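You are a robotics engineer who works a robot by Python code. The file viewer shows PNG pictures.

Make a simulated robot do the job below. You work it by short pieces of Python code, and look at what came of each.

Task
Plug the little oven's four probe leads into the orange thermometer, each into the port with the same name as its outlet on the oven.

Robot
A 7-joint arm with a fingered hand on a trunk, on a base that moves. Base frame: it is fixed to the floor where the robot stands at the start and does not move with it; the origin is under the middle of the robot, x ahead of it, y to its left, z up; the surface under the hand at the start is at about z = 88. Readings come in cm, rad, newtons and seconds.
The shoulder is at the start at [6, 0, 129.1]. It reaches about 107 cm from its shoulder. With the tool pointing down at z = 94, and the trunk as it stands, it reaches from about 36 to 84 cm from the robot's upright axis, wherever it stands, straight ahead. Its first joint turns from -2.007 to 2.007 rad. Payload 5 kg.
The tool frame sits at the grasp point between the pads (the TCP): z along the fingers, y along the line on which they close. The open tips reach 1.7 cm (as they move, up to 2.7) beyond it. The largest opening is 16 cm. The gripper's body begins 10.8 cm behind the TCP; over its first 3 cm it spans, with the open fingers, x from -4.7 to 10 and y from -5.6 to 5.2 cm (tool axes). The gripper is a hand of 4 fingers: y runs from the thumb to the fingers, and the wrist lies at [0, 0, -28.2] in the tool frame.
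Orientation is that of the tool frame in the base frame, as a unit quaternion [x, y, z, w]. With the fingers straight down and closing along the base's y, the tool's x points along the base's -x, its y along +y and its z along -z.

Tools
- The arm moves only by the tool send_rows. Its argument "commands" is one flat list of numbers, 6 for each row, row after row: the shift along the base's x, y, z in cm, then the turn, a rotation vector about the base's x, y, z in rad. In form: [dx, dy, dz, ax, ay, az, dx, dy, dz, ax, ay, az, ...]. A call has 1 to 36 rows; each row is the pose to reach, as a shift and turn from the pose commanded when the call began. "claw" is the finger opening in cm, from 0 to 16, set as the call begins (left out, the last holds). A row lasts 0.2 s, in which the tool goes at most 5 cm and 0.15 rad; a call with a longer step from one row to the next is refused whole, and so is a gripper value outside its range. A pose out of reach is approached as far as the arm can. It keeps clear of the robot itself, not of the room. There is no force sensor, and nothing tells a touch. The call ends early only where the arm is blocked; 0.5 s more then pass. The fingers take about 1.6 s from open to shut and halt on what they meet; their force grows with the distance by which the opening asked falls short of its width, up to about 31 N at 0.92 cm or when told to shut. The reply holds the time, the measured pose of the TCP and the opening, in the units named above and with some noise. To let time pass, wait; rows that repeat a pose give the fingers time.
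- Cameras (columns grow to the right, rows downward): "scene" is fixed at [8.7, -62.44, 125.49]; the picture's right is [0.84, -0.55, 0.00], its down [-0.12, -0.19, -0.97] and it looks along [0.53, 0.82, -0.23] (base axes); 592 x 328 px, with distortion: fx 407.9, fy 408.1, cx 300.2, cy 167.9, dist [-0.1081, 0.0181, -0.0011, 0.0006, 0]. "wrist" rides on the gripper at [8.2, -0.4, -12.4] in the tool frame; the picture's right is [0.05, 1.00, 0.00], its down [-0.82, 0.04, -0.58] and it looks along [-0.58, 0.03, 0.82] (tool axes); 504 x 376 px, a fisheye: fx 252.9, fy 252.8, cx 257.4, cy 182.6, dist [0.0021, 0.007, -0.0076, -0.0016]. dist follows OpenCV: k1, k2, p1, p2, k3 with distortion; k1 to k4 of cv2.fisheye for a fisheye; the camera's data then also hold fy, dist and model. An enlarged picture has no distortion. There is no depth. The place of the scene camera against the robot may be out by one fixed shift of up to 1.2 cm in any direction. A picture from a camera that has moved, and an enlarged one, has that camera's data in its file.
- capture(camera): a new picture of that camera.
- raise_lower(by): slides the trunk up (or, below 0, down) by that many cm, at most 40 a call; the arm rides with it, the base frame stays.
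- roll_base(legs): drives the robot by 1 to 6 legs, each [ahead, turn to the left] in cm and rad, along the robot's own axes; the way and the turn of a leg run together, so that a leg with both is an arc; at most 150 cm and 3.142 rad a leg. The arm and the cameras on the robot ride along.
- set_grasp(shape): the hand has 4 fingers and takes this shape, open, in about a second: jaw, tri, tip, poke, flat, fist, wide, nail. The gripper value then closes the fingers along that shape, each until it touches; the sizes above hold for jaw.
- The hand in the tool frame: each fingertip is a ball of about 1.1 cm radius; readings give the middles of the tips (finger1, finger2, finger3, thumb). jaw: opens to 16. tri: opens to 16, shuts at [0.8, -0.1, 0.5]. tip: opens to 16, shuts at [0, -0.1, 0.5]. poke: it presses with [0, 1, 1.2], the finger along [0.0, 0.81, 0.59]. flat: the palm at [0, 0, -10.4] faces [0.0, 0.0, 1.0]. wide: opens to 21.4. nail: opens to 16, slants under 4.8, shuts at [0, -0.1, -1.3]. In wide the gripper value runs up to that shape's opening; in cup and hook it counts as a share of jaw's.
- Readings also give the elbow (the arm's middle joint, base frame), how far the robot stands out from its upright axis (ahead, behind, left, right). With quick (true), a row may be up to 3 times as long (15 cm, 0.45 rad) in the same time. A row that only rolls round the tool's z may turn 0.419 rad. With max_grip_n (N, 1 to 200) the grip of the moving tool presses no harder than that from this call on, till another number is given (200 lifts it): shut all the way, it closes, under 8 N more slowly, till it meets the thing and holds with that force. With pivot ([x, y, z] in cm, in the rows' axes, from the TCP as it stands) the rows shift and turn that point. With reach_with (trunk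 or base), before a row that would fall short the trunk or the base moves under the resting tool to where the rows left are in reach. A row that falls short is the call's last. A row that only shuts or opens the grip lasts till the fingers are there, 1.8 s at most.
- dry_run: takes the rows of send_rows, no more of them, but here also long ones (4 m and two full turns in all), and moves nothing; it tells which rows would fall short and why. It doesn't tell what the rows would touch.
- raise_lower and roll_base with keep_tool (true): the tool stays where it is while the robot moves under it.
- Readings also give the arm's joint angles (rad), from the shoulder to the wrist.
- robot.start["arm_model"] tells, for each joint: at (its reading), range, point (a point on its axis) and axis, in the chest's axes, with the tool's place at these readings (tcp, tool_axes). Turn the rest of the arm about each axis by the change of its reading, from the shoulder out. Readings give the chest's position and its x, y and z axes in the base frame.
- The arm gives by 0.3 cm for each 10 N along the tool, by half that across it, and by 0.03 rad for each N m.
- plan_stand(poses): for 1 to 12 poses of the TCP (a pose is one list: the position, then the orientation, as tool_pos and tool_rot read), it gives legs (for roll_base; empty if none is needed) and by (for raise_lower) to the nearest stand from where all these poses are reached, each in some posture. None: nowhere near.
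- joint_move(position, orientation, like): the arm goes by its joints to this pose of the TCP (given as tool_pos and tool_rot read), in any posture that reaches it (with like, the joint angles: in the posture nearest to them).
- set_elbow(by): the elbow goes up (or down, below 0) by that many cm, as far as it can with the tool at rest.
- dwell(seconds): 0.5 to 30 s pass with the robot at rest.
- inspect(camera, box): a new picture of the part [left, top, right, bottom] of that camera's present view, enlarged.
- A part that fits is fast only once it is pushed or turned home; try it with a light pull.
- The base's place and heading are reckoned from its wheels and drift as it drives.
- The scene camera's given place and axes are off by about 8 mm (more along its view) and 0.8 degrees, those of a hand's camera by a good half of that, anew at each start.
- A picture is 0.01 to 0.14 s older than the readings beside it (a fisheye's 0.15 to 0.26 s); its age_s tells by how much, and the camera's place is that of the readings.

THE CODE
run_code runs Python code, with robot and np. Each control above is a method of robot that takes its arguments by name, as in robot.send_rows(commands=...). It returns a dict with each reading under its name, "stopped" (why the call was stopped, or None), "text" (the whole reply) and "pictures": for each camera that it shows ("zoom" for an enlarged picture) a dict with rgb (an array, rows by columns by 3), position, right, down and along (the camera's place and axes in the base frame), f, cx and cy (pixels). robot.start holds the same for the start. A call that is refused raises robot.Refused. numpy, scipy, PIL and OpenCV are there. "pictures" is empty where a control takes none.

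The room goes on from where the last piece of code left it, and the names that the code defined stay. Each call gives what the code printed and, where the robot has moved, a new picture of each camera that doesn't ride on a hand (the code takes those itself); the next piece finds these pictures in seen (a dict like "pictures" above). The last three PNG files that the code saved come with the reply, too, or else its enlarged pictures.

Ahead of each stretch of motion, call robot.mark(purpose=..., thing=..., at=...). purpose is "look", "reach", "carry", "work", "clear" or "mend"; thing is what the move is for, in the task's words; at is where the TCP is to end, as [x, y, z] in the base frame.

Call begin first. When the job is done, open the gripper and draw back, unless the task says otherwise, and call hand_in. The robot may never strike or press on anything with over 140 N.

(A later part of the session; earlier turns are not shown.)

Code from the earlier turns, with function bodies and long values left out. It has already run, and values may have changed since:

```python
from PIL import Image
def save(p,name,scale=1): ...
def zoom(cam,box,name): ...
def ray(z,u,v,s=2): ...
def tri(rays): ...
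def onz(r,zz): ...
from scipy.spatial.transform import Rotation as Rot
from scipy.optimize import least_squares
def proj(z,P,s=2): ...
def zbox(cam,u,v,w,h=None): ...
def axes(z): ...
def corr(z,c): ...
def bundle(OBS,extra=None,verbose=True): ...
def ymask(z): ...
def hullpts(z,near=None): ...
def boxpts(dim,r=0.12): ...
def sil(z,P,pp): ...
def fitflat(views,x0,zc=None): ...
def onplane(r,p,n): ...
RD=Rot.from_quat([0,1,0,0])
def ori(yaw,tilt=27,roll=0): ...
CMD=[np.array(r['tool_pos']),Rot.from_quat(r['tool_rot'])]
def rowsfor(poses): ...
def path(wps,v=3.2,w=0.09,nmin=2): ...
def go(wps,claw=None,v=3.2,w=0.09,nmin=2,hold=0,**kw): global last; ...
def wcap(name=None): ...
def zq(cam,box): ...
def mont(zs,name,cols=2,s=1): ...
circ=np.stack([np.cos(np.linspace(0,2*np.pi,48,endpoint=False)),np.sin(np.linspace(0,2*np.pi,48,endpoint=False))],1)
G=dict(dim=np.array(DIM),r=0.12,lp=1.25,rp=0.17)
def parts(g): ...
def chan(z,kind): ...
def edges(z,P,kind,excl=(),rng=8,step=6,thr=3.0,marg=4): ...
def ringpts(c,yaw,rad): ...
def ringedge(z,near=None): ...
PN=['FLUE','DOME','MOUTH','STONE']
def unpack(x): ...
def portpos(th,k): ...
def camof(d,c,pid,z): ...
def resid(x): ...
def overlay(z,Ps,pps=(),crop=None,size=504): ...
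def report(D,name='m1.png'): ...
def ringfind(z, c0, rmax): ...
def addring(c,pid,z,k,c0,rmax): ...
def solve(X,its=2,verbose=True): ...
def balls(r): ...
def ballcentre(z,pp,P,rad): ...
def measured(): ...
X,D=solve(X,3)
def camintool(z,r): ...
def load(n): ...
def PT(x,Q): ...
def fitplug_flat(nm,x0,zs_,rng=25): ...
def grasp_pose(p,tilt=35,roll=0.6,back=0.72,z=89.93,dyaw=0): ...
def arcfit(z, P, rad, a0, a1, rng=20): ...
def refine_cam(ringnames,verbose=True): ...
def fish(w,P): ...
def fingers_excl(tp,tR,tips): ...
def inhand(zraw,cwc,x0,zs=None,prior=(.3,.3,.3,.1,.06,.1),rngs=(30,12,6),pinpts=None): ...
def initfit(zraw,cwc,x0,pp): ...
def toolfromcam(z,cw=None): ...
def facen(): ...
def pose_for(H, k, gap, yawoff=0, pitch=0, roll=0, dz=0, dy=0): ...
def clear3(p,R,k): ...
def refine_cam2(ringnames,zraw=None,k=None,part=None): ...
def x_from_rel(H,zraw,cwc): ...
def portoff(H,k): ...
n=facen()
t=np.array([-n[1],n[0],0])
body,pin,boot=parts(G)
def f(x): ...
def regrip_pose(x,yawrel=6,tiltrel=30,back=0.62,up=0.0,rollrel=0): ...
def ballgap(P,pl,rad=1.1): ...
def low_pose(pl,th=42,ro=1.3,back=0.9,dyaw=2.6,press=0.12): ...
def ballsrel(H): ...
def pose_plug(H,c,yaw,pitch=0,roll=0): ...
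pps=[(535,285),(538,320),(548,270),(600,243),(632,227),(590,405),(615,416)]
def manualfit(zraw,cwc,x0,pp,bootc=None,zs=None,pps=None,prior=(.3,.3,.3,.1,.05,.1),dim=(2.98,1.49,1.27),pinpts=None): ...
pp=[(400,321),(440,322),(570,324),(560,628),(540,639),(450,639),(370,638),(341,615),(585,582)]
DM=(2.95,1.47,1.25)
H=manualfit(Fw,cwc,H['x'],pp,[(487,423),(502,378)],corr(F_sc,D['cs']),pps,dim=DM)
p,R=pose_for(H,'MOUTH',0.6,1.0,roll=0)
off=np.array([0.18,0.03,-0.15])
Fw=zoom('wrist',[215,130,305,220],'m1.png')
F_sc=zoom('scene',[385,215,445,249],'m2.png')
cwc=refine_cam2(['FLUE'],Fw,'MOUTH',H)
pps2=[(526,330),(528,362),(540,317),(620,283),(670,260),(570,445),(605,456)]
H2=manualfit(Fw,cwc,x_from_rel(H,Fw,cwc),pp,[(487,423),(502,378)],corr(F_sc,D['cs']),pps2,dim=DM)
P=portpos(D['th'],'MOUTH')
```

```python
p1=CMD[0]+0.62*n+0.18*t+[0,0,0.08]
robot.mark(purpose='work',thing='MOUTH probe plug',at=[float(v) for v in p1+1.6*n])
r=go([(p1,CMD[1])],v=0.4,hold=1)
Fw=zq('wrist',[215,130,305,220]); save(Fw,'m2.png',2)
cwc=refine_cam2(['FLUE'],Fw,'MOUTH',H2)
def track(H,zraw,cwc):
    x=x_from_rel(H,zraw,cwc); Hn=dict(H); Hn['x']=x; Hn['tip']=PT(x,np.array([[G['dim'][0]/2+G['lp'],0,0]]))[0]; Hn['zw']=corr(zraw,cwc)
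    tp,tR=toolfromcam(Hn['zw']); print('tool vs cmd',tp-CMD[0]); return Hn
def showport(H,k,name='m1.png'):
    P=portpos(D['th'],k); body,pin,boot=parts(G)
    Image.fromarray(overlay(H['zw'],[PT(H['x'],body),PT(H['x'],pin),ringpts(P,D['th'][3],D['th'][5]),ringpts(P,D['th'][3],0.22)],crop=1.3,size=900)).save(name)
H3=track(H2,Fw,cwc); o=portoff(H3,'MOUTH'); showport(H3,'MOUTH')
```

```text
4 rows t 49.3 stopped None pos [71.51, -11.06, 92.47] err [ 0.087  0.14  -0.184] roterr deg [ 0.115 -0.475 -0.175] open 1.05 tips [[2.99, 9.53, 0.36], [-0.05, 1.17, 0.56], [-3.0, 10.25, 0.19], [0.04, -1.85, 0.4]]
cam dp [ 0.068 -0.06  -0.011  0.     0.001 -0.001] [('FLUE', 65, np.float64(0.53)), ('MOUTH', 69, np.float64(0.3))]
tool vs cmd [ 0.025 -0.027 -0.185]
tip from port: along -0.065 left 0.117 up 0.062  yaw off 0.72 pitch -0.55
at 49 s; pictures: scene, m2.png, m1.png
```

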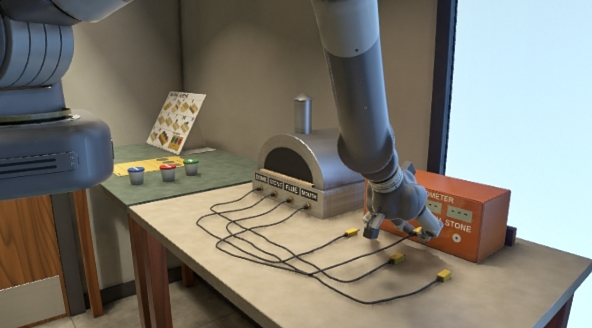

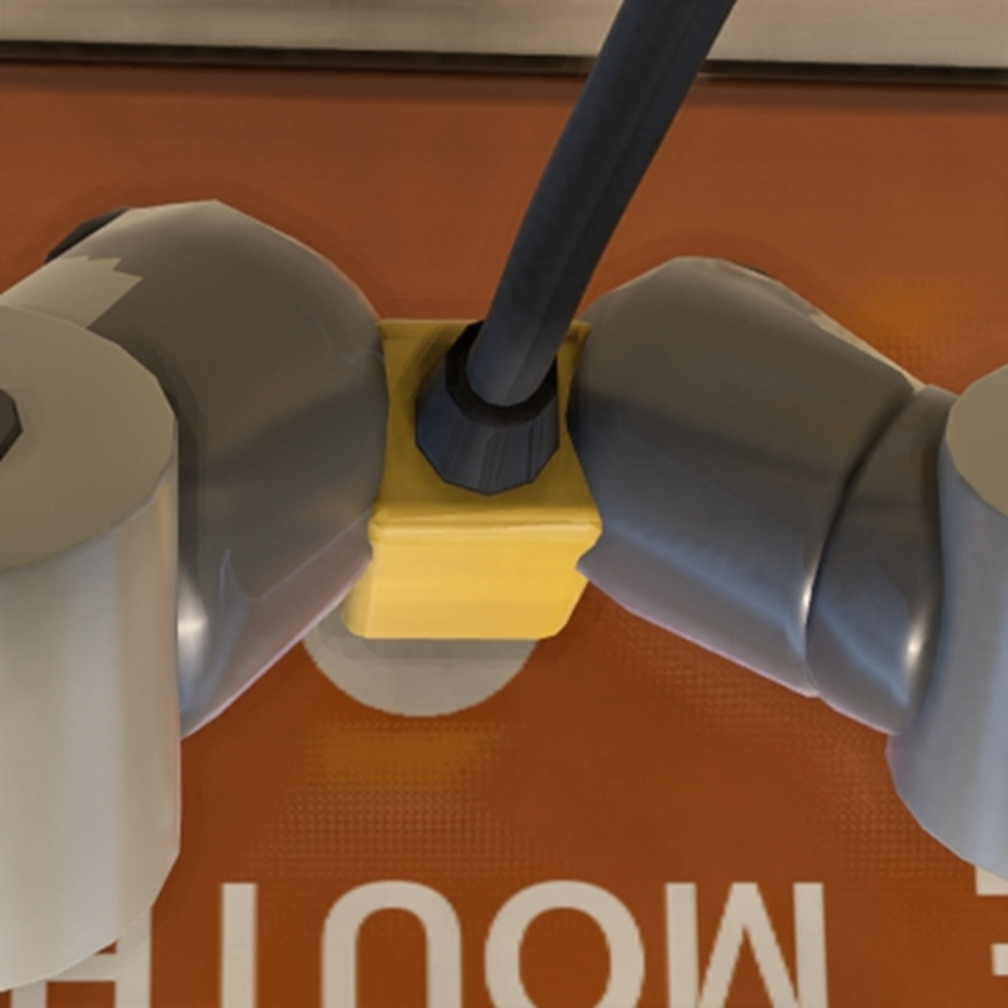

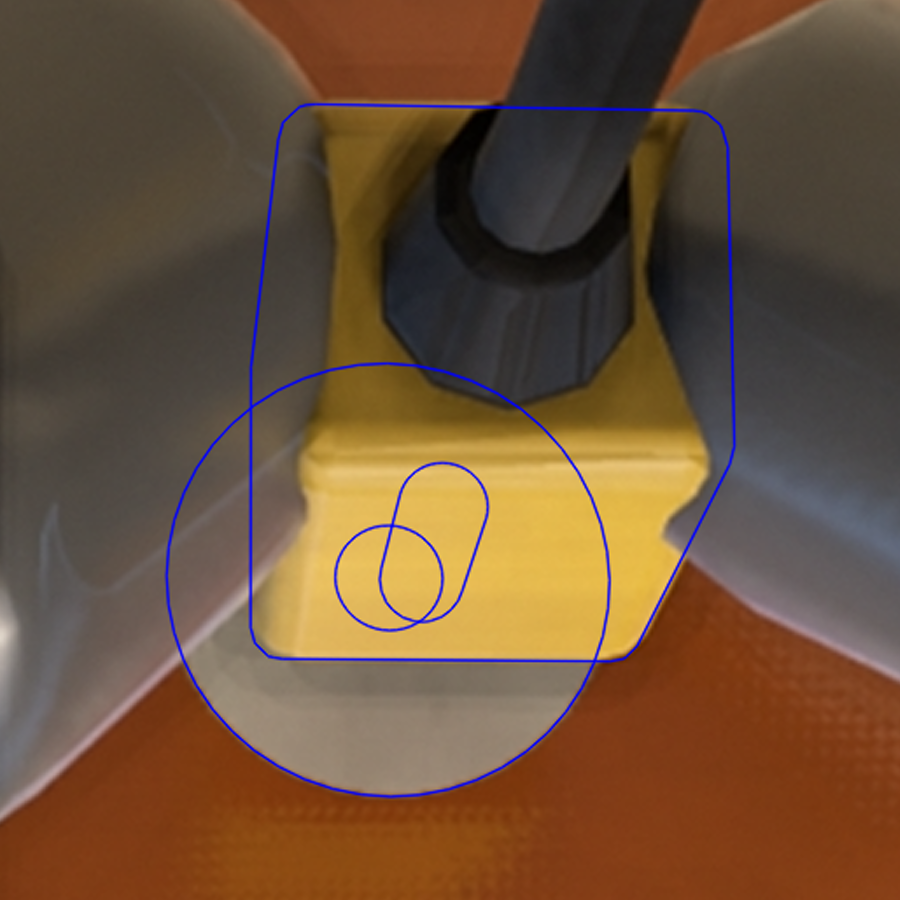

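```python
p1=CMD[0]+0.03*n-0.11*t+[0,0,-0.055]; p2=p1+1.6*n
r=robot.send_rows(commands=rowsfor([(p1,CMD[1])]+[(p1+n*d,CMD[1]) for d in (0.15,0.4,0.7,1.0,1.3,1.55,1.6,1.6)])); last=r; CMD[0]=p2
print(r['stopped'],r['tool_pos'],np.array(r['tool_pos'])-p2,r['opening'],r['fingertips'],np.degrees((Rot.from_quat(r['tool_rot'])*CMD[1].inv()).as_rotvec()))
Fw=zoom('wrist',[215,130,305,220],'m1.png')
F_sc=zoom('scene',[390,210,450,244],'m2.png')
w=wcap('w.png')
```

```text
None [72.72, -11.2, 92.49] [-0.335 -0.074 -0.109] 1.04 [[2.99, 9.53, 0.36], [-0.05, 1.17, 0.56], [-3.0, 10.25, 0.19], [-0.07, -1.83, 0.26]] [ 0.225  0.006 -0.227]
at 51 s; pictures: scene, m1.png, m2.png, w.png
```

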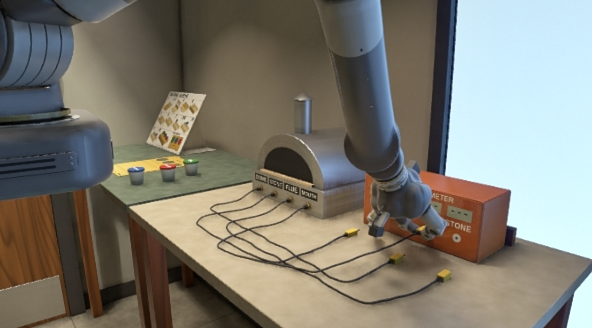

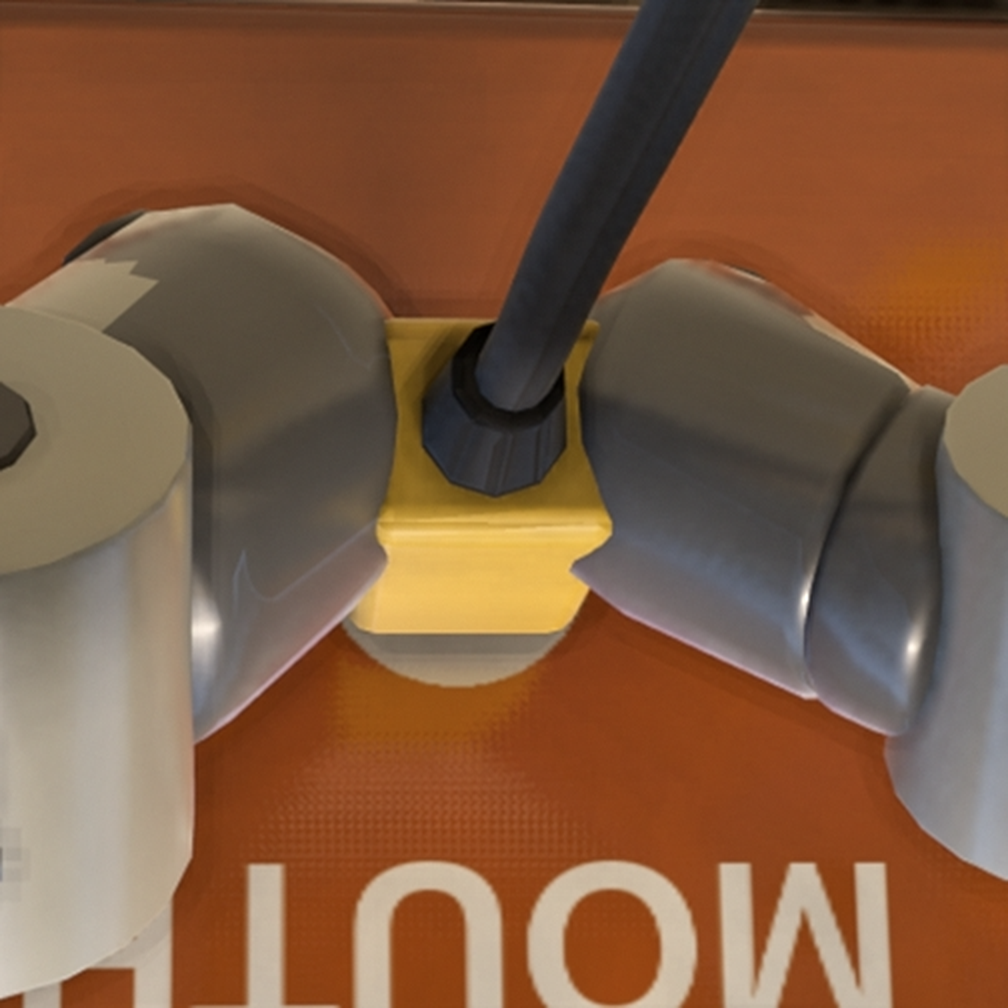

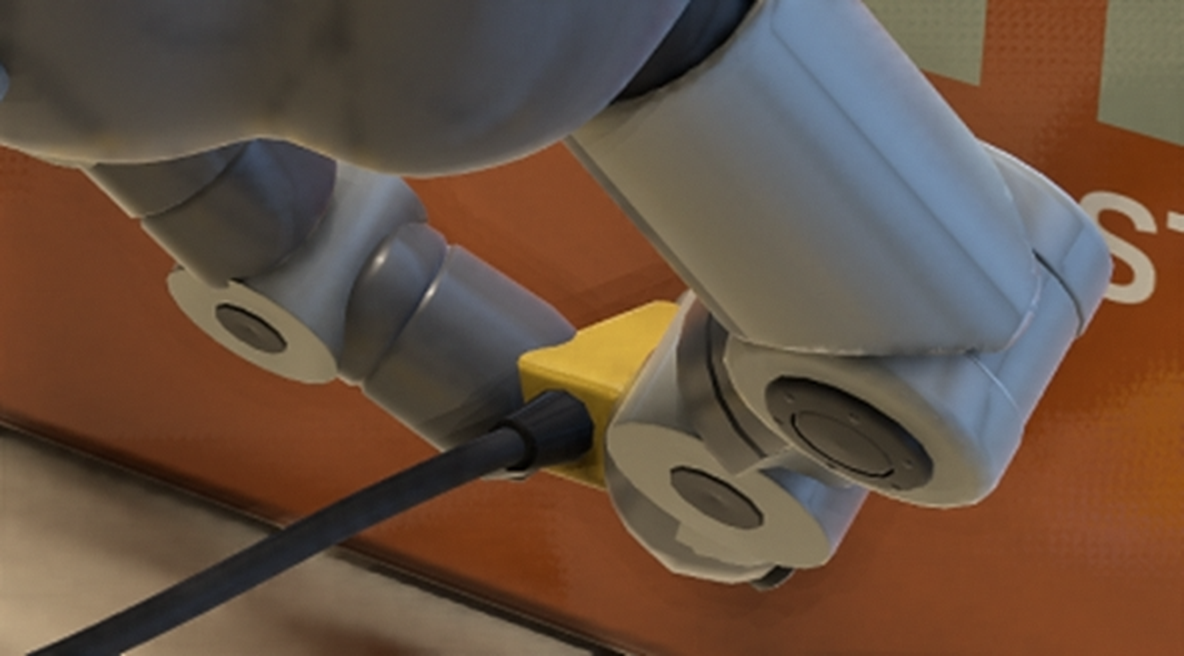

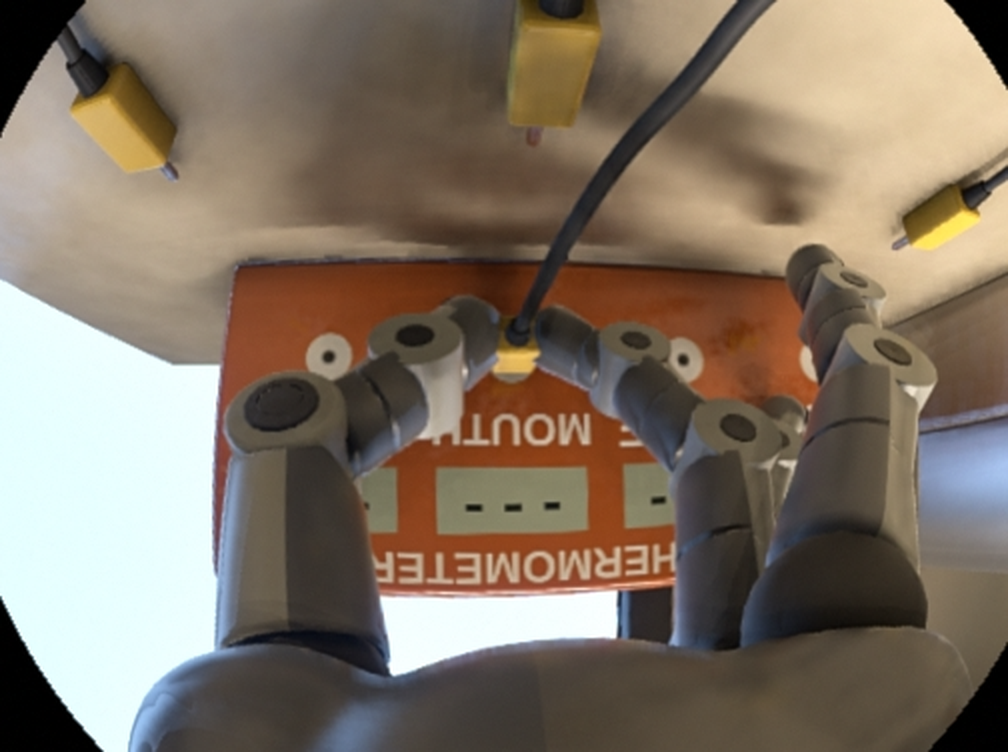

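```python
cwc=refine_cam2(['STONE'],Fw,'MOUTH',H2)
ppA=[(400,319),(440,320),(585,322),(565,622),(545,634),(450,633),(375,632),(352,612),(586,590)]
Fs=zq('scene',[405,218,441,238]); save(Fs,'m3.png',2)
ppsA=[(520,360),(522,392),(535,349),(610,320),(652,301),(565,477),(600,488)]
H4=manualfit(Fw,cwc,x_from_rel(H2,Fw,cwc),ppA,[(494,424),(509,383)],corr(F_sc,D['cs']),ppsA,dim=DM)
o=portoff(H4,'MOUTH'); ballsrel(H4); print('f3 clear',clear3(H4['tp'],H4['tR'],'MOUTH'))
Image.fromarray(H4['ims'][0]).save('m1.png');Image.fromarray(H4['ims'][1]).save('m2.png')
zs=corr(F_sc,D['cs']); P=portpos(D['th'],'MOUTH')
s=least_squares(lambda y:sil(zs,PT(np.r_[P+n*(y[0]-1.475)+t*y[1]*0+[0,0,y[1]],D['th'][3],0,0],boxpts(DM)),np.array(ppsA,float)),[0,0]); print('front face from thermometer face (scene only), dz',s.x,s.fun)
```

```text
cam dp [ 0.03  -0.135  0.041  0.002 -0.    -0.001] [('STONE', 55, np.float64(1.77)), ('MOUTH', 46, np.float64(0.35))]
plug [ 74.177 -11.08   92.126] yaw,pitch,roll [7.541 0.461 0.029] +- [0.192 0.275 0.456] res [ 1.  1.  0. -4.  2.  1.  0. -3. -1.  1. -2. -1. -3.  2. -4.  2. -0.  1.  2.  1.  0.  0. -0.  0.  0. -0. -1.  1. -0.] tip [ 77.017 -10.704  92.103]
tool by vision [ 72.675 -11.244  92.47 ] vs cmd [-0.38  -0.117 -0.129] [ 0.111 -0.043 -0.225]
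in tool [-0.902 -0.094  1.256] [-177.703  -41.988  175.986] tip in tool [-3.03  -0.18   3.173]
tip from port: along 1.179 left 0.036 up -0.03  yaw off 1.09 pitch 0.46
thumb, finger in plug frame [-1.232 -1.78   0.107] [-1.136  1.232  0.001]
f3 clear 0.22236360693887014
front face from thermometer face (scene only), dz [-0.296  0.019] [ 1.406 -3.789  1.83  -0.014  1.505  2.34   1.124]
at 51 s; pictures: m3.png, m1.png, m2.png
```

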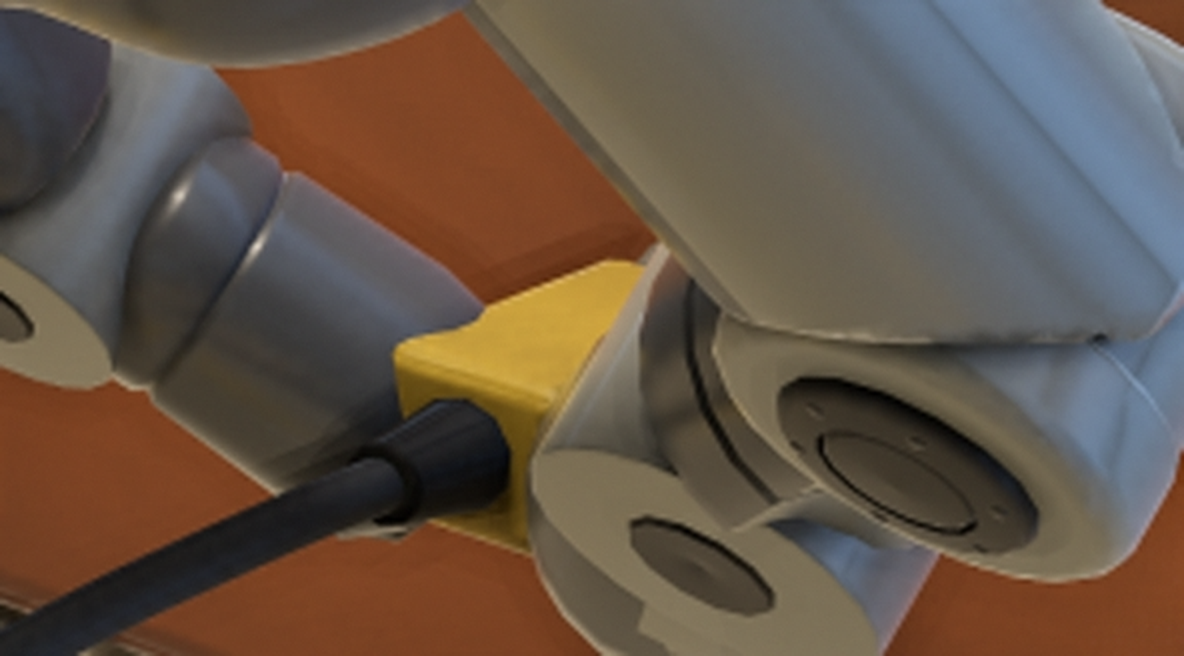

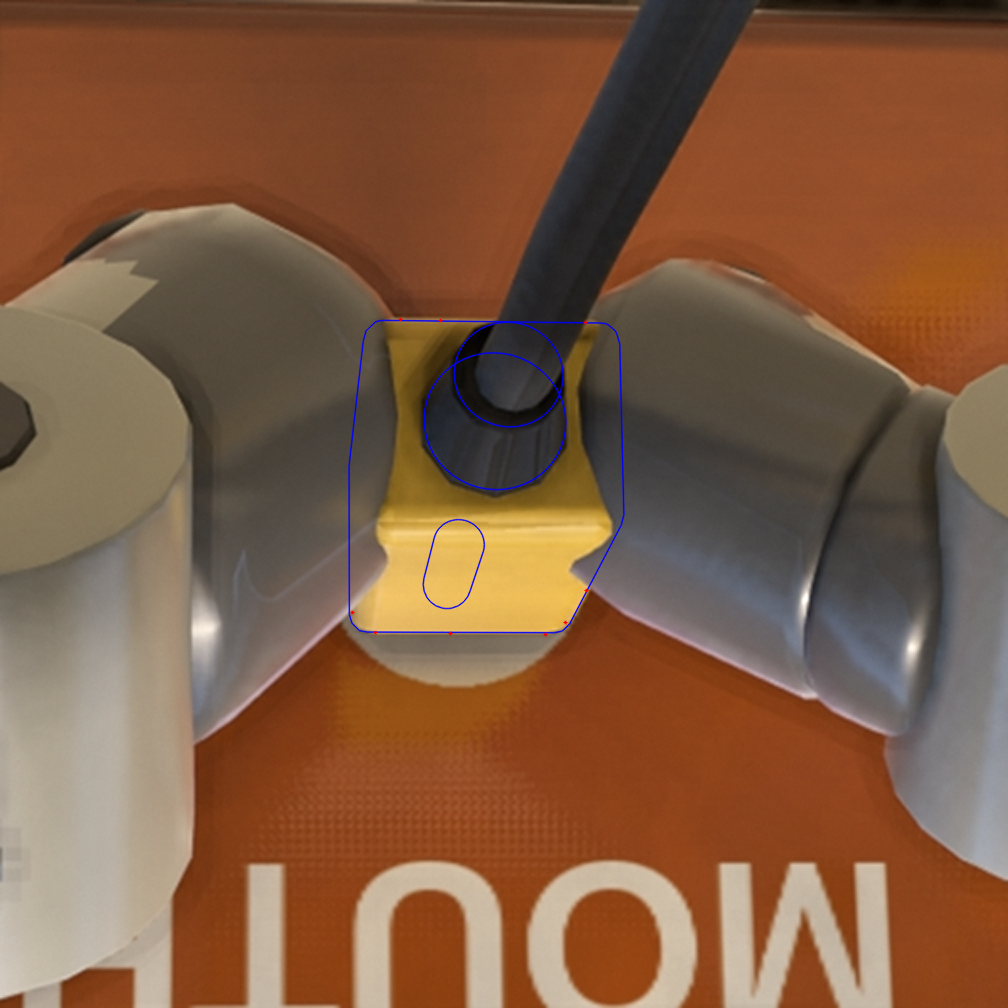

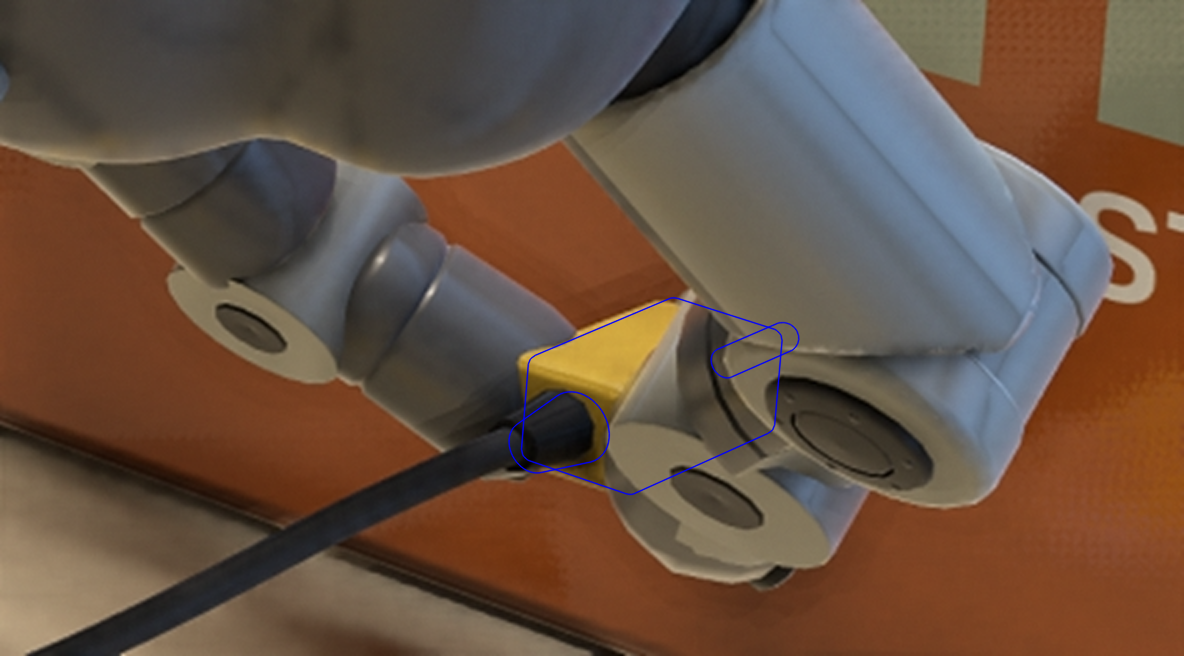

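```python
def thermo_shift(k='STONE'):
    z=zq('scene',[365,185,480,250]); zc=corr(z,D['cs']); c0=proj(zc,portpos(D['th'],k))[0]
    pp,cc,ab,e=ringfind(z,c0,55); ref=dict(zip(PN,[(139.93,269.23),(374.09,346.58),(635.64,433.05),(930.38,530.57)]))[k]; print('thermometer ring moved (px, 48 px/cm)',cc-ref)
thermo_shift()
Fs0=Fs; Fw0=Fw
r=go([(CMD[0]+0.32*n,CMD[1])],v=0.2,hold=1)
thermo_shift()
Fs=zq('scene',[405,218,441,238]); Fw=zq('wrist',[215,130,305,220])
mont([Fs0,Fs],'m1.png',1,2); mont([Fw0,Fw],'m2.png',2,1.5)
```

```text
thermometer ring moved (px, 48 px/cm) [0.004 0.011]
4 rows t 52.1 stopped None pos [72.9, -11.03, 92.35] err [-0.473  0.06  -0.249] roterr deg [ 0.167 -0.103 -0.379] open 1.05 tips [[2.99, 9.53, 0.36], [-0.05, 1.17, 0.56], [-3.0, 10.25, 0.19], [-0.07, -1.83, 0.26]]
thermometer ring moved (px, 48 px/cm) [0.017 0.005]
at 52 s; pictures: scene, m1.png, m2.png
```

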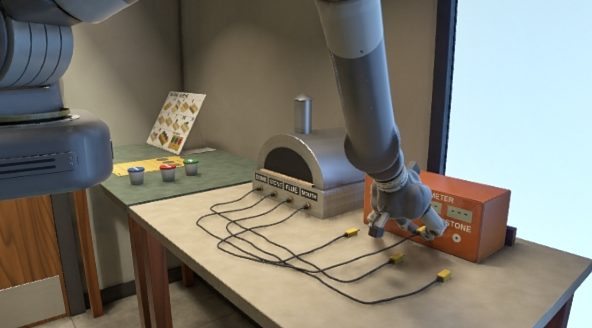

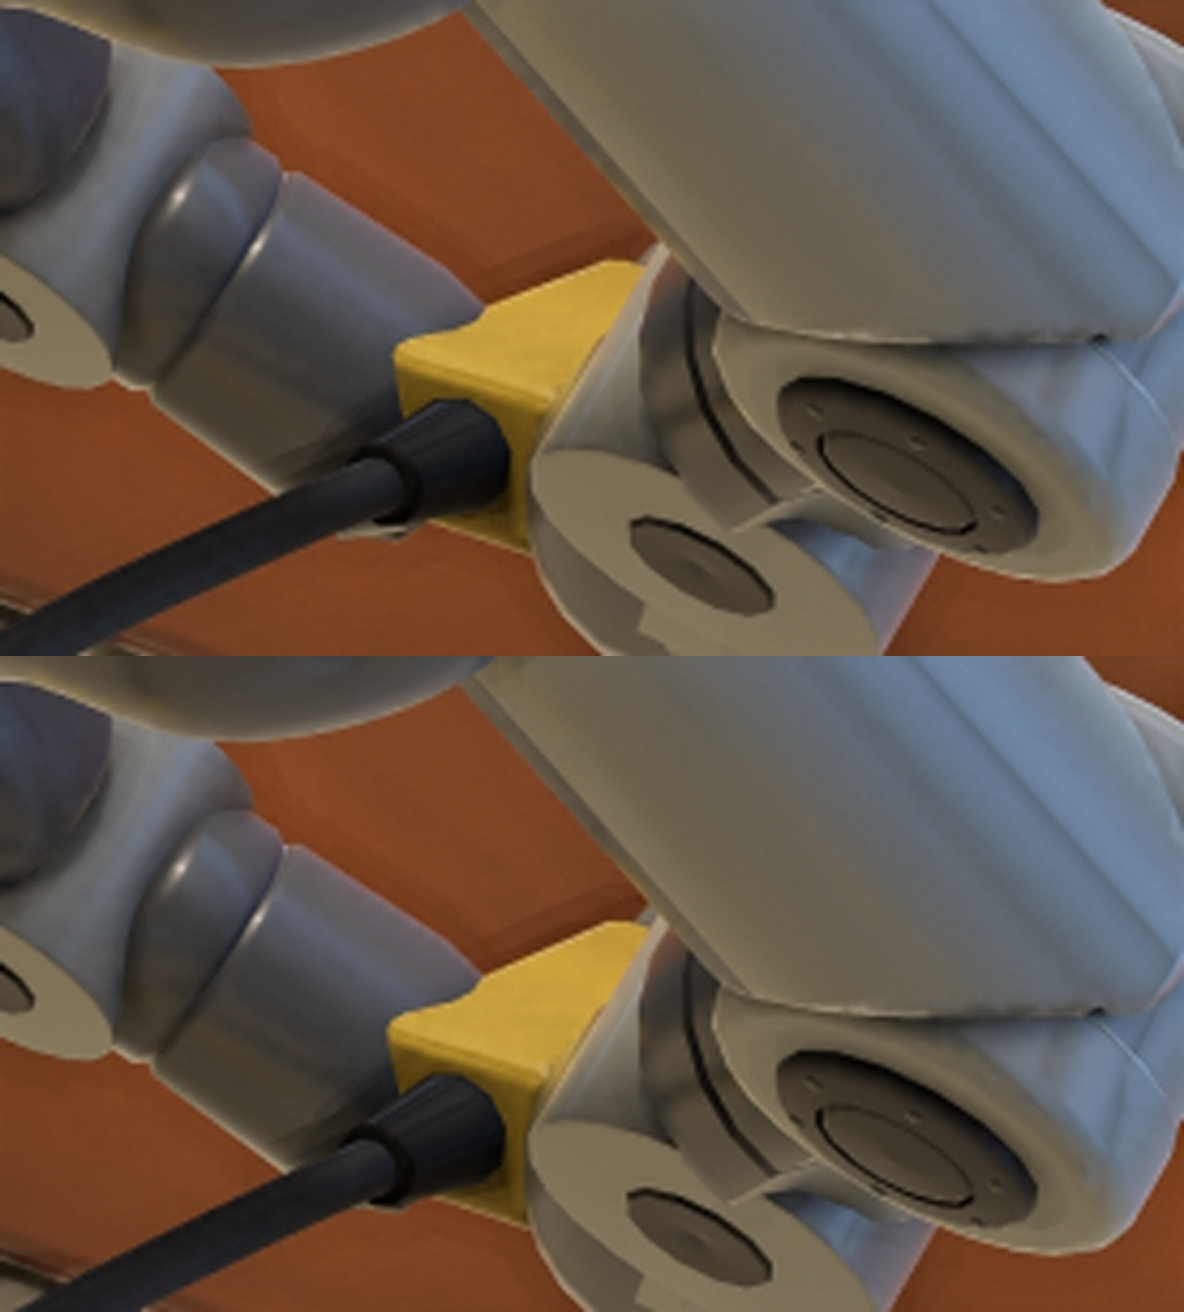

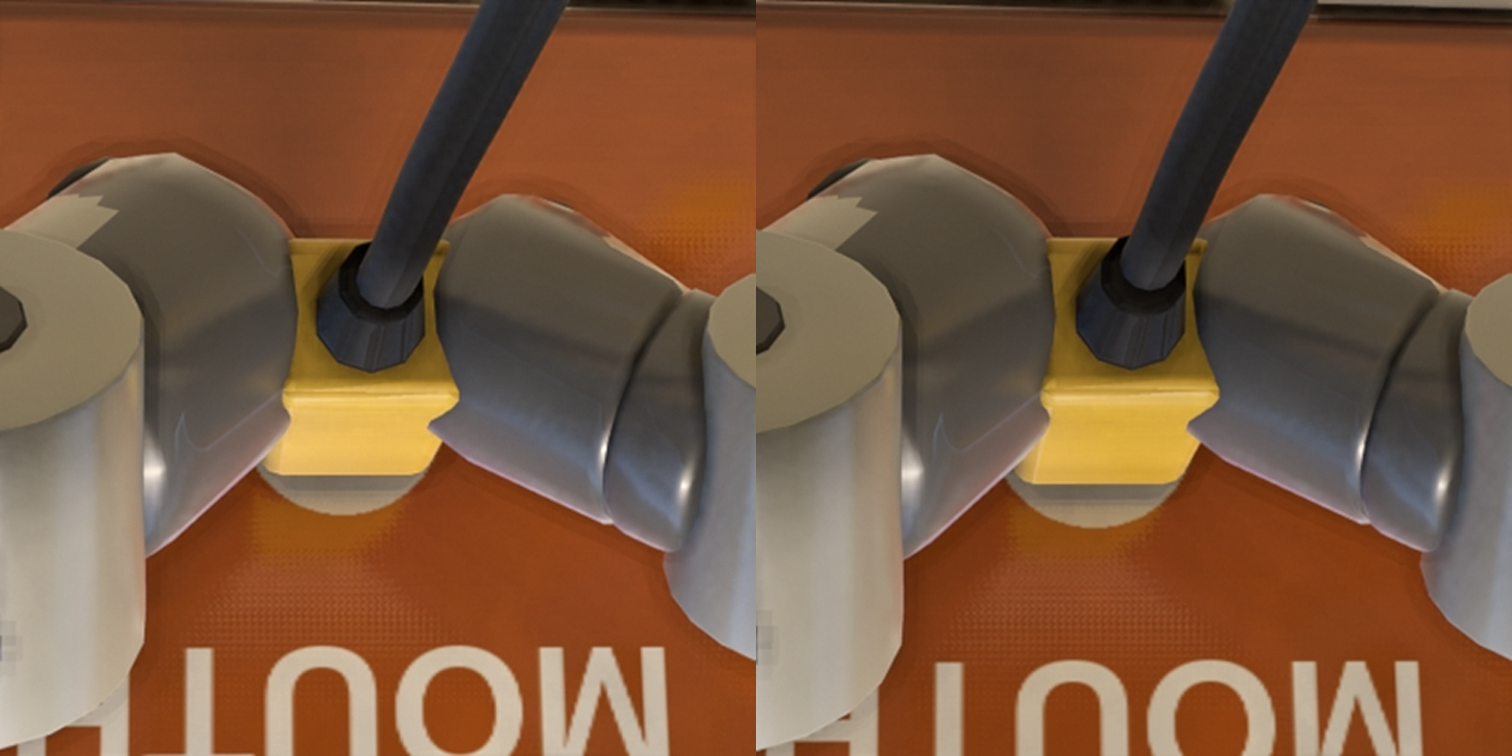

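```python
c0=CMD[0].copy(); R=CMD[1]
robot.mark(purpose='work',thing='MOUTH probe plug',at=[float(v) for v in c0-1.2*n])
r=robot.send_rows(commands=rowsfor([(c0-d*n,R) for d in (0.35,0.65,0.73,0.8,1.0,1.2,1.2)]),max_grip_n=4); last=r; CMD[0]=c0-1.2*n
print(r['stopped'],r['tool_pos'],np.array(r['tool_pos'])-CMD[0],r['opening'],r['fingertips'])
Fs=zq('scene',[405,218,441,238]); Fw=zq('wrist',[215,130,305,220])
mont([Fs0,Fs],'m1.png',1,2); mont([Fw0,Fw],'m2.png',2,1.5)
```

```text
None [72.31, -11.18, 92.61] [0.129 0.045 0.011] 0.97 [[2.97, 10.85, -0.15], [0.02, 1.14, 0.59], [-2.98, 11.15, -0.36], [0.01, -1.89, 0.38]]
at 54 s; pictures: scene, m1.png, m2.png
```

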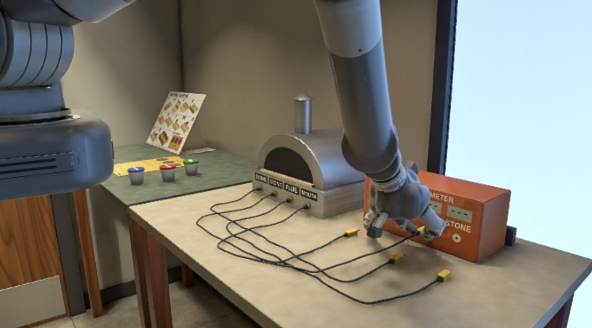

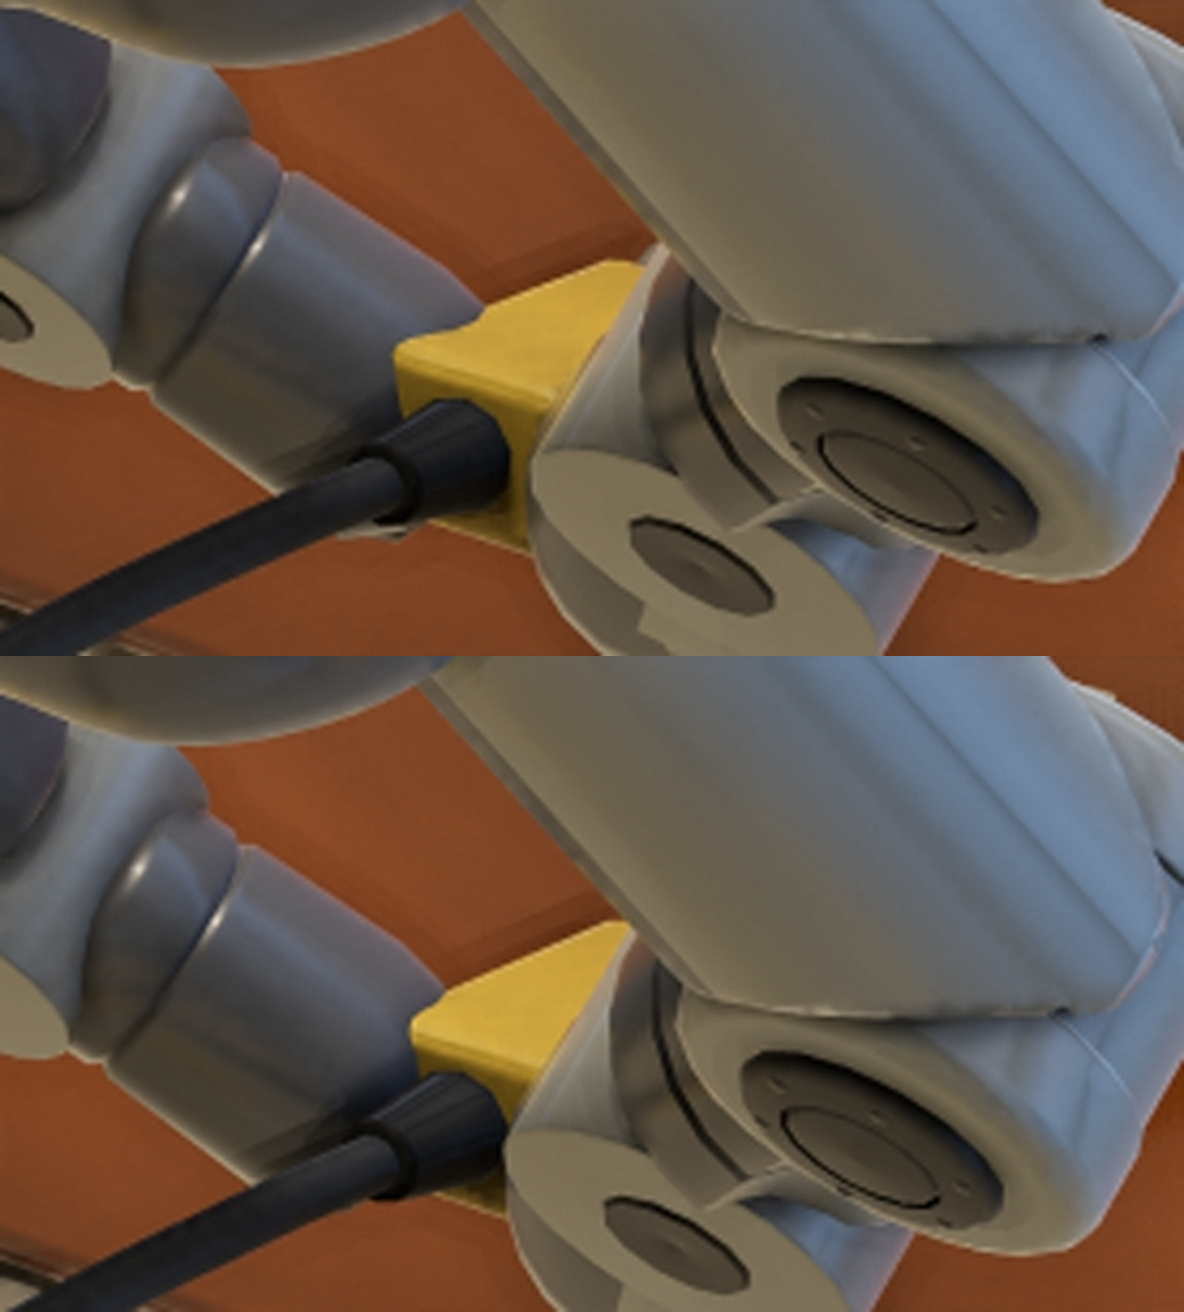

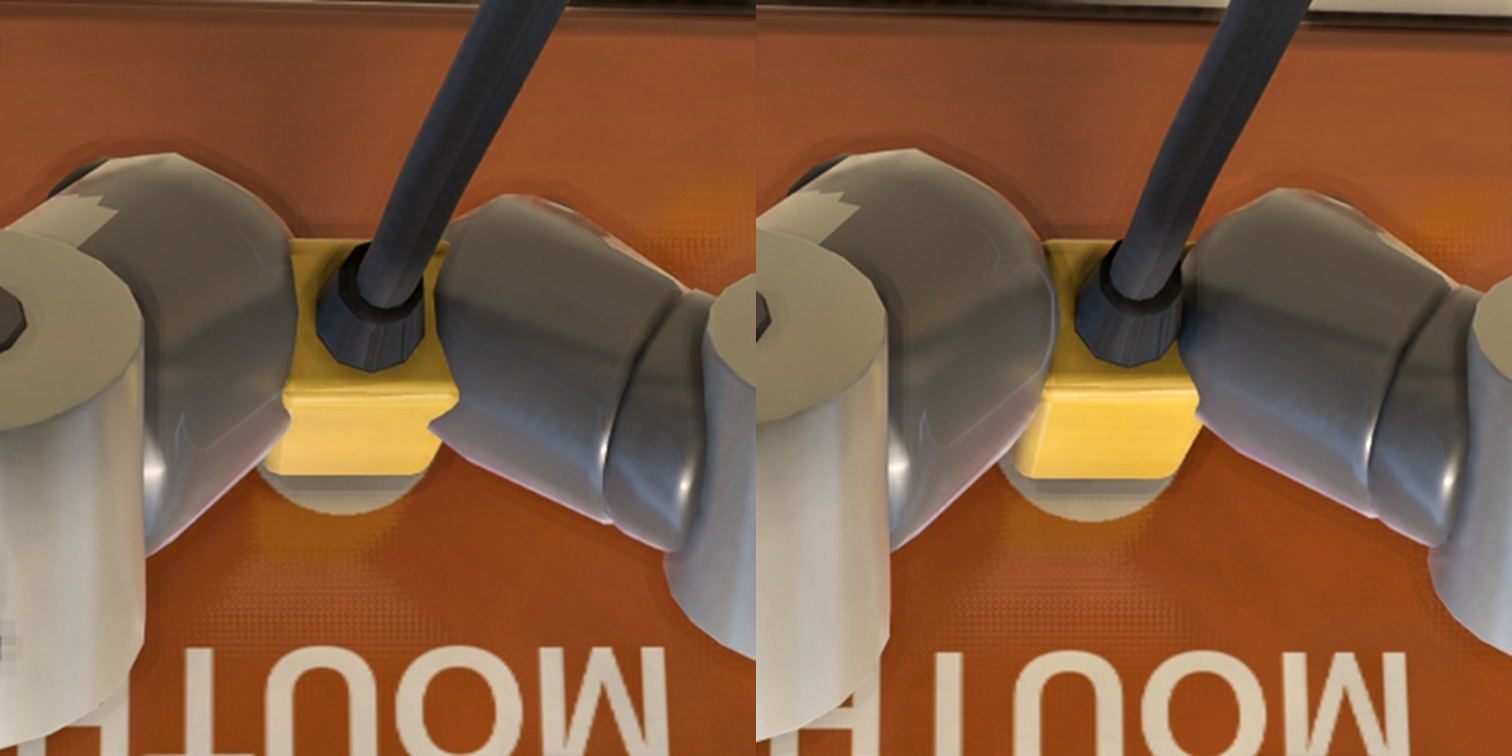

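```python
c0=CMD[0].copy(); R=CMD[1]
robot.mark(purpose='clear',thing='MOUTH probe plug',at=[70.5,-11.6,95.0])
r=go([(c0+[0,0,0.15],R),(c0+[-0.8,-0.1,2.3],R)],claw=2.9,v=0.9)
cD,RDm=low_pose(D['pl']['DOME'],th=36,ro=0.6); print(cD)
robot.mark(purpose='reach',thing='DOME probe plug',at=[float(v) for v in cD])
r=go([(cD+[2.5,-0.6,5.2],RDm),(cD+[0,-1.0,4.4],RDm)],v=1.8,hold=1)
w=wcap('w.png')
Fs=zoom('scene',[400,216,444,241],'m1.png')
Fw=zoom('wrist',[220,130,310,220],'m2.png')
```

```text
5 rows t 55.1 stopped None pos [71.59, -11.13, 94.81] err [ 0.209  0.195 -0.089] roterr deg [ 0.1   -0.261 -0.164] open 2.91 tips [[3.05, 12.36, -1.43], [-0.03, 2.53, 0.64], [-2.94, 12.14, -1.2], [-0.1, -2.68, 0.34]]
[ 63.977 -12.254  89.72 ]
8 rows t 57.1 stopped None pos [63.87, -13.39, 94.19] err [-0.107 -0.136  0.07 ] roterr deg [-0.037 -0.267 -0.08 ] open 2.92 tips [[2.97, 12.48, -1.51], [-0.03, 2.53, 0.64], [-3.02, 12.19, -1.33], [-0.1, -2.68, 0.34]]
at 57 s; pictures: scene, w.png, m1.png, m2.png
```

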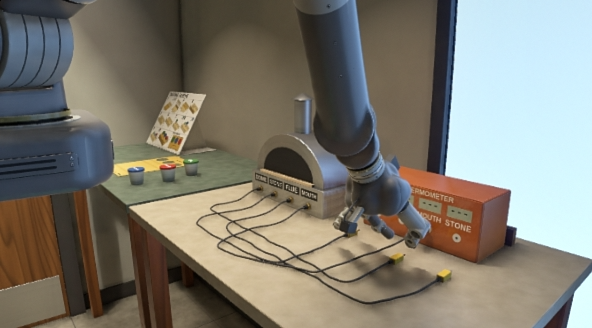

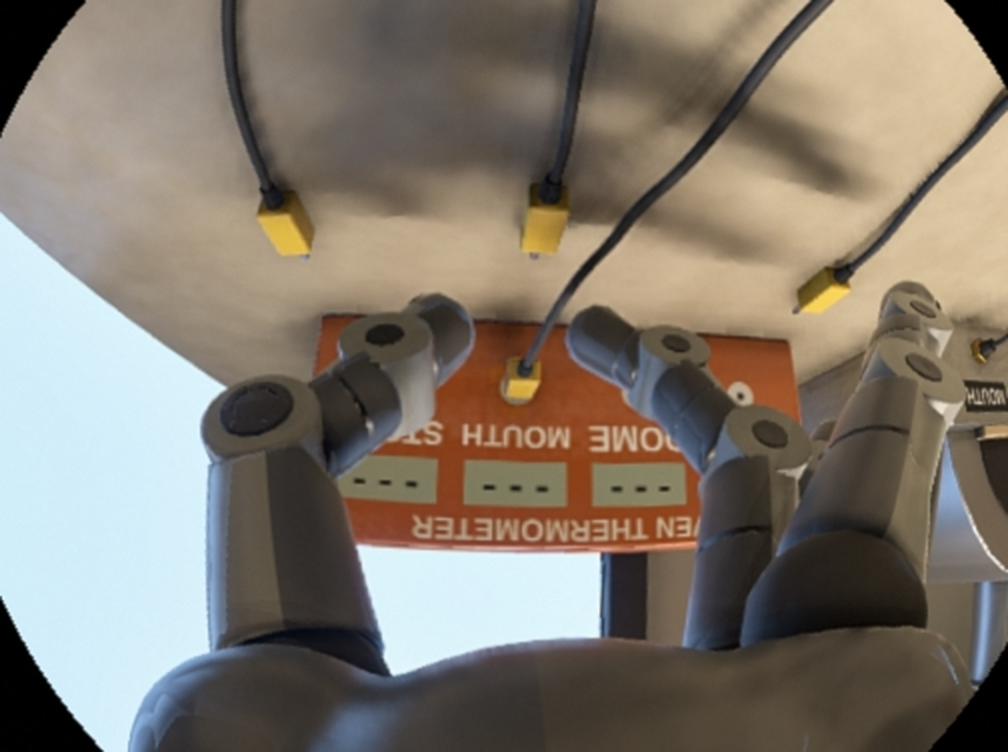

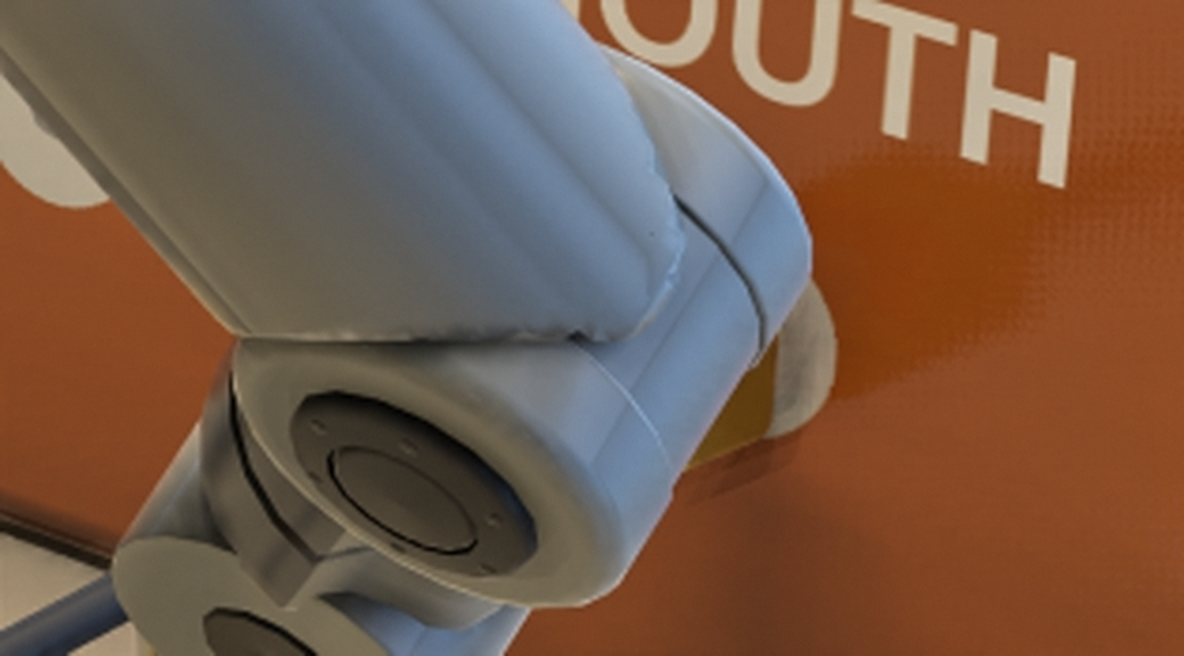

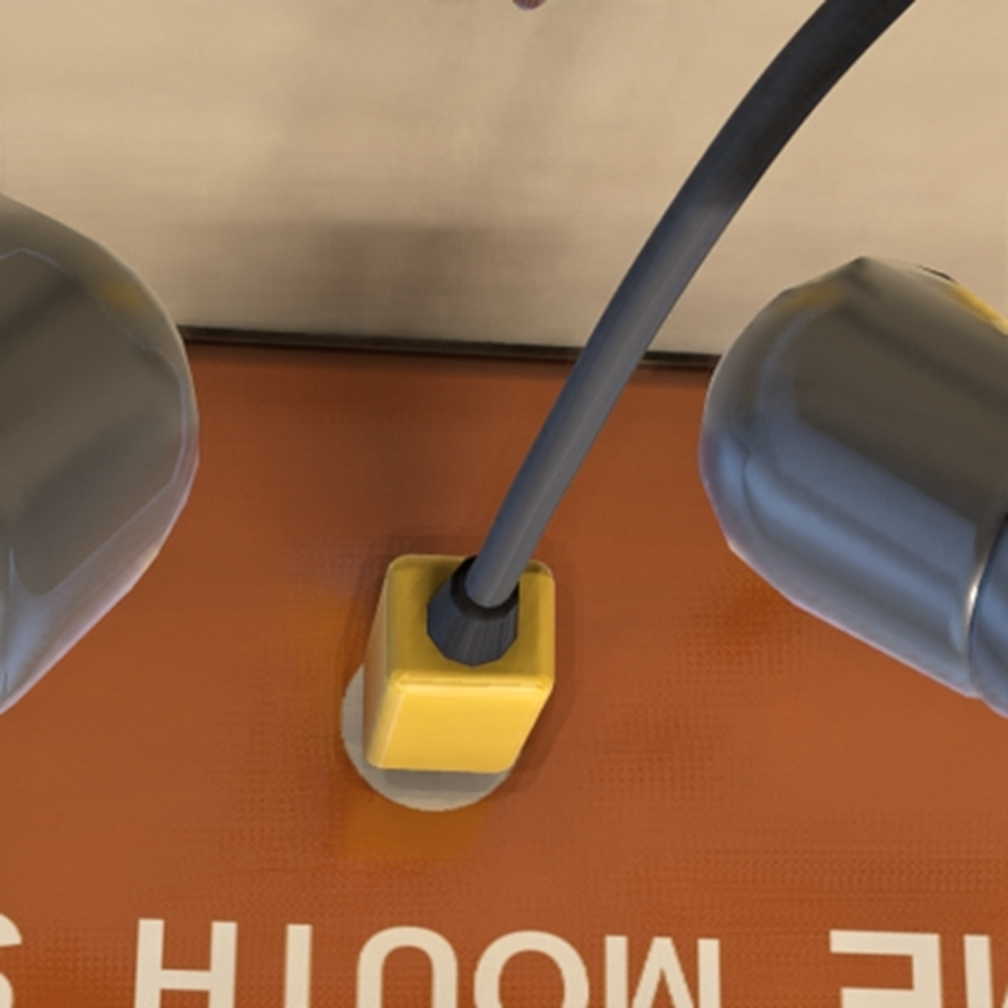

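```python
cwc=refine_cam2(['FLUE'],Fw,'MOUTH',None)
P=portpos(D['th'],'MOUTH')
Hs=manualfit(Fw,cwc,np.r_[P-1.6*n,D['th'][3],0,0],[(405,555),(450,556),(540,562),(555,580),(554,680),(530,735),(515,768),(500,773),(440,771),(385,769),(365,745),(365,660),(385,575)],[(473,623),(491,592)],dim=DM); portoff(Hs,'MOUTH')
Image.fromarray(Hs['ims'][0]).save('m1.png')
zc=zoom('scene',[290,215,420,290],'m2.png')
zs=corr(zc,D['cs']); wc=corr(w,cwc)
def fishray(wc,u,v,s=2):
    u=(u+.5)/s-.5; v=(v+.5)/s-.5; a=(u-wc['cx'])/wc['f']; b=(v-wc['cy'])/wc['fy']; td=np.hypot(a,b); th=td; k=wc['dist']
    for _ in range(8): th=td/(1+k[0]*th**2+k[1]*th**4+k[2]*th**6+k[3]*th**8)
    return np.array(wc['position']),axes(wc)@np.array([np.sin(th)*a/td,np.sin(th)*b/td,np.cos(th)])
for q in [(570,288),(600,252),(640,205),(700,152),(760,70),(820,5)]:
    o,d=fishray(wc,*q); print(q,[ (h,onz((o,d),h)[:2].round(1),proj(zs,onz((o,d),h))[0].round()) for h in (88.5,89.5,90.5,91.5)])
```

```text
cam dp [-1.324 -0.085 -2.8    0.006 -0.     0.003] [('FLUE', 57, np.float64(5.4)), ('MOUTH', 15, np.float64(2.28))]
plug [ 72.249 -12.755  92.796] yaw,pitch,roll [ 5.873 -0.901 -0.667] +- [0.258 0.4   0.623] res [  1.   1.  -1.   3.   0.   2.   3.  -0.  -0.  -1.   1.   2.   6.   2.  -2.  -3.  -2. -10.  -9.   3.  -0.  -0.  -0.   0.   0.   0.] tip [ 75.098 -12.462  92.841]
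tool by vision [ 61.751 -15.141  95.006] vs cmd [-2.226 -1.887  0.885] [ 0.115  0.125 -0.051]
in tool [-7.403  0.663  8.096] [-176.052  -34.887  176.287] tip in tool [-9.747  0.502  9.735]
tip from port: along -0.925 left -1.495 up 0.708  yaw off -0.58 pitch -0.9
(570, 288) [(88.5, array([ 69.6, -10.9]), array([1032.,  316.])), (89.5, array([ 67.8, -11.5]), array([1001.,  304.])), (90.5, array([ 66. , -12.1]), array([969., 292.])), (91.5, array([ 64.2, -12.7]), array([936., 279.]))]
(600, 252) [(88.5, array([ 65.9, -10.6]), array([915., 349.])), (89.5, array([ 64.4, -11.2]), array([891., 335.])), (90.5, array([ 62.9, -11.9]), array([867., 320.])), (91.5, array([ 61.4, -12.5]), array([841., 305.]))]
(640, 205) [(88.5, array([ 62.1, -10.3]), array([789., 384.])), (89.5, array([ 60.9, -11. ]), array([773., 368.])), (90.5, array([ 59.7, -11.6]), array([757., 350.])), (91.5, array([ 58.5, -12.3]), array([740., 332.]))]
(700, 152) [(88.5, array([58.5, -9.6]), array([651., 411.])), (89.5, array([ 57.6, -10.3]), array([644., 392.])), (90.5, array([ 56.7, -11. ]), array([637., 373.])), (91.5, array([ 55.8, -11.7]), array([630., 353.]))]
(760, 70) [(88.5, array([54.5, -9.6]), array([516., 458.])), (89.5, array([ 53.9, -10.3]), array([519., 435.])), (90.5, array([ 53.4, -11. ]), array([521., 412.])), (91.5, array([ 52.8, -11.7]), array([524., 388.]))]
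(820, 5) [(88.5, array([51.6, -9.3]), array([405., 486.])), (89.5, array([ 51.3, -10. ]), array([415., 462.])), (90.5, array([ 50.9, -10.8]), array([426., 436.])), (91.5, array([ 50.6, -11.5]), array([437., 410.]))]
at 57 s; pictures: m1.png, m2.png
```

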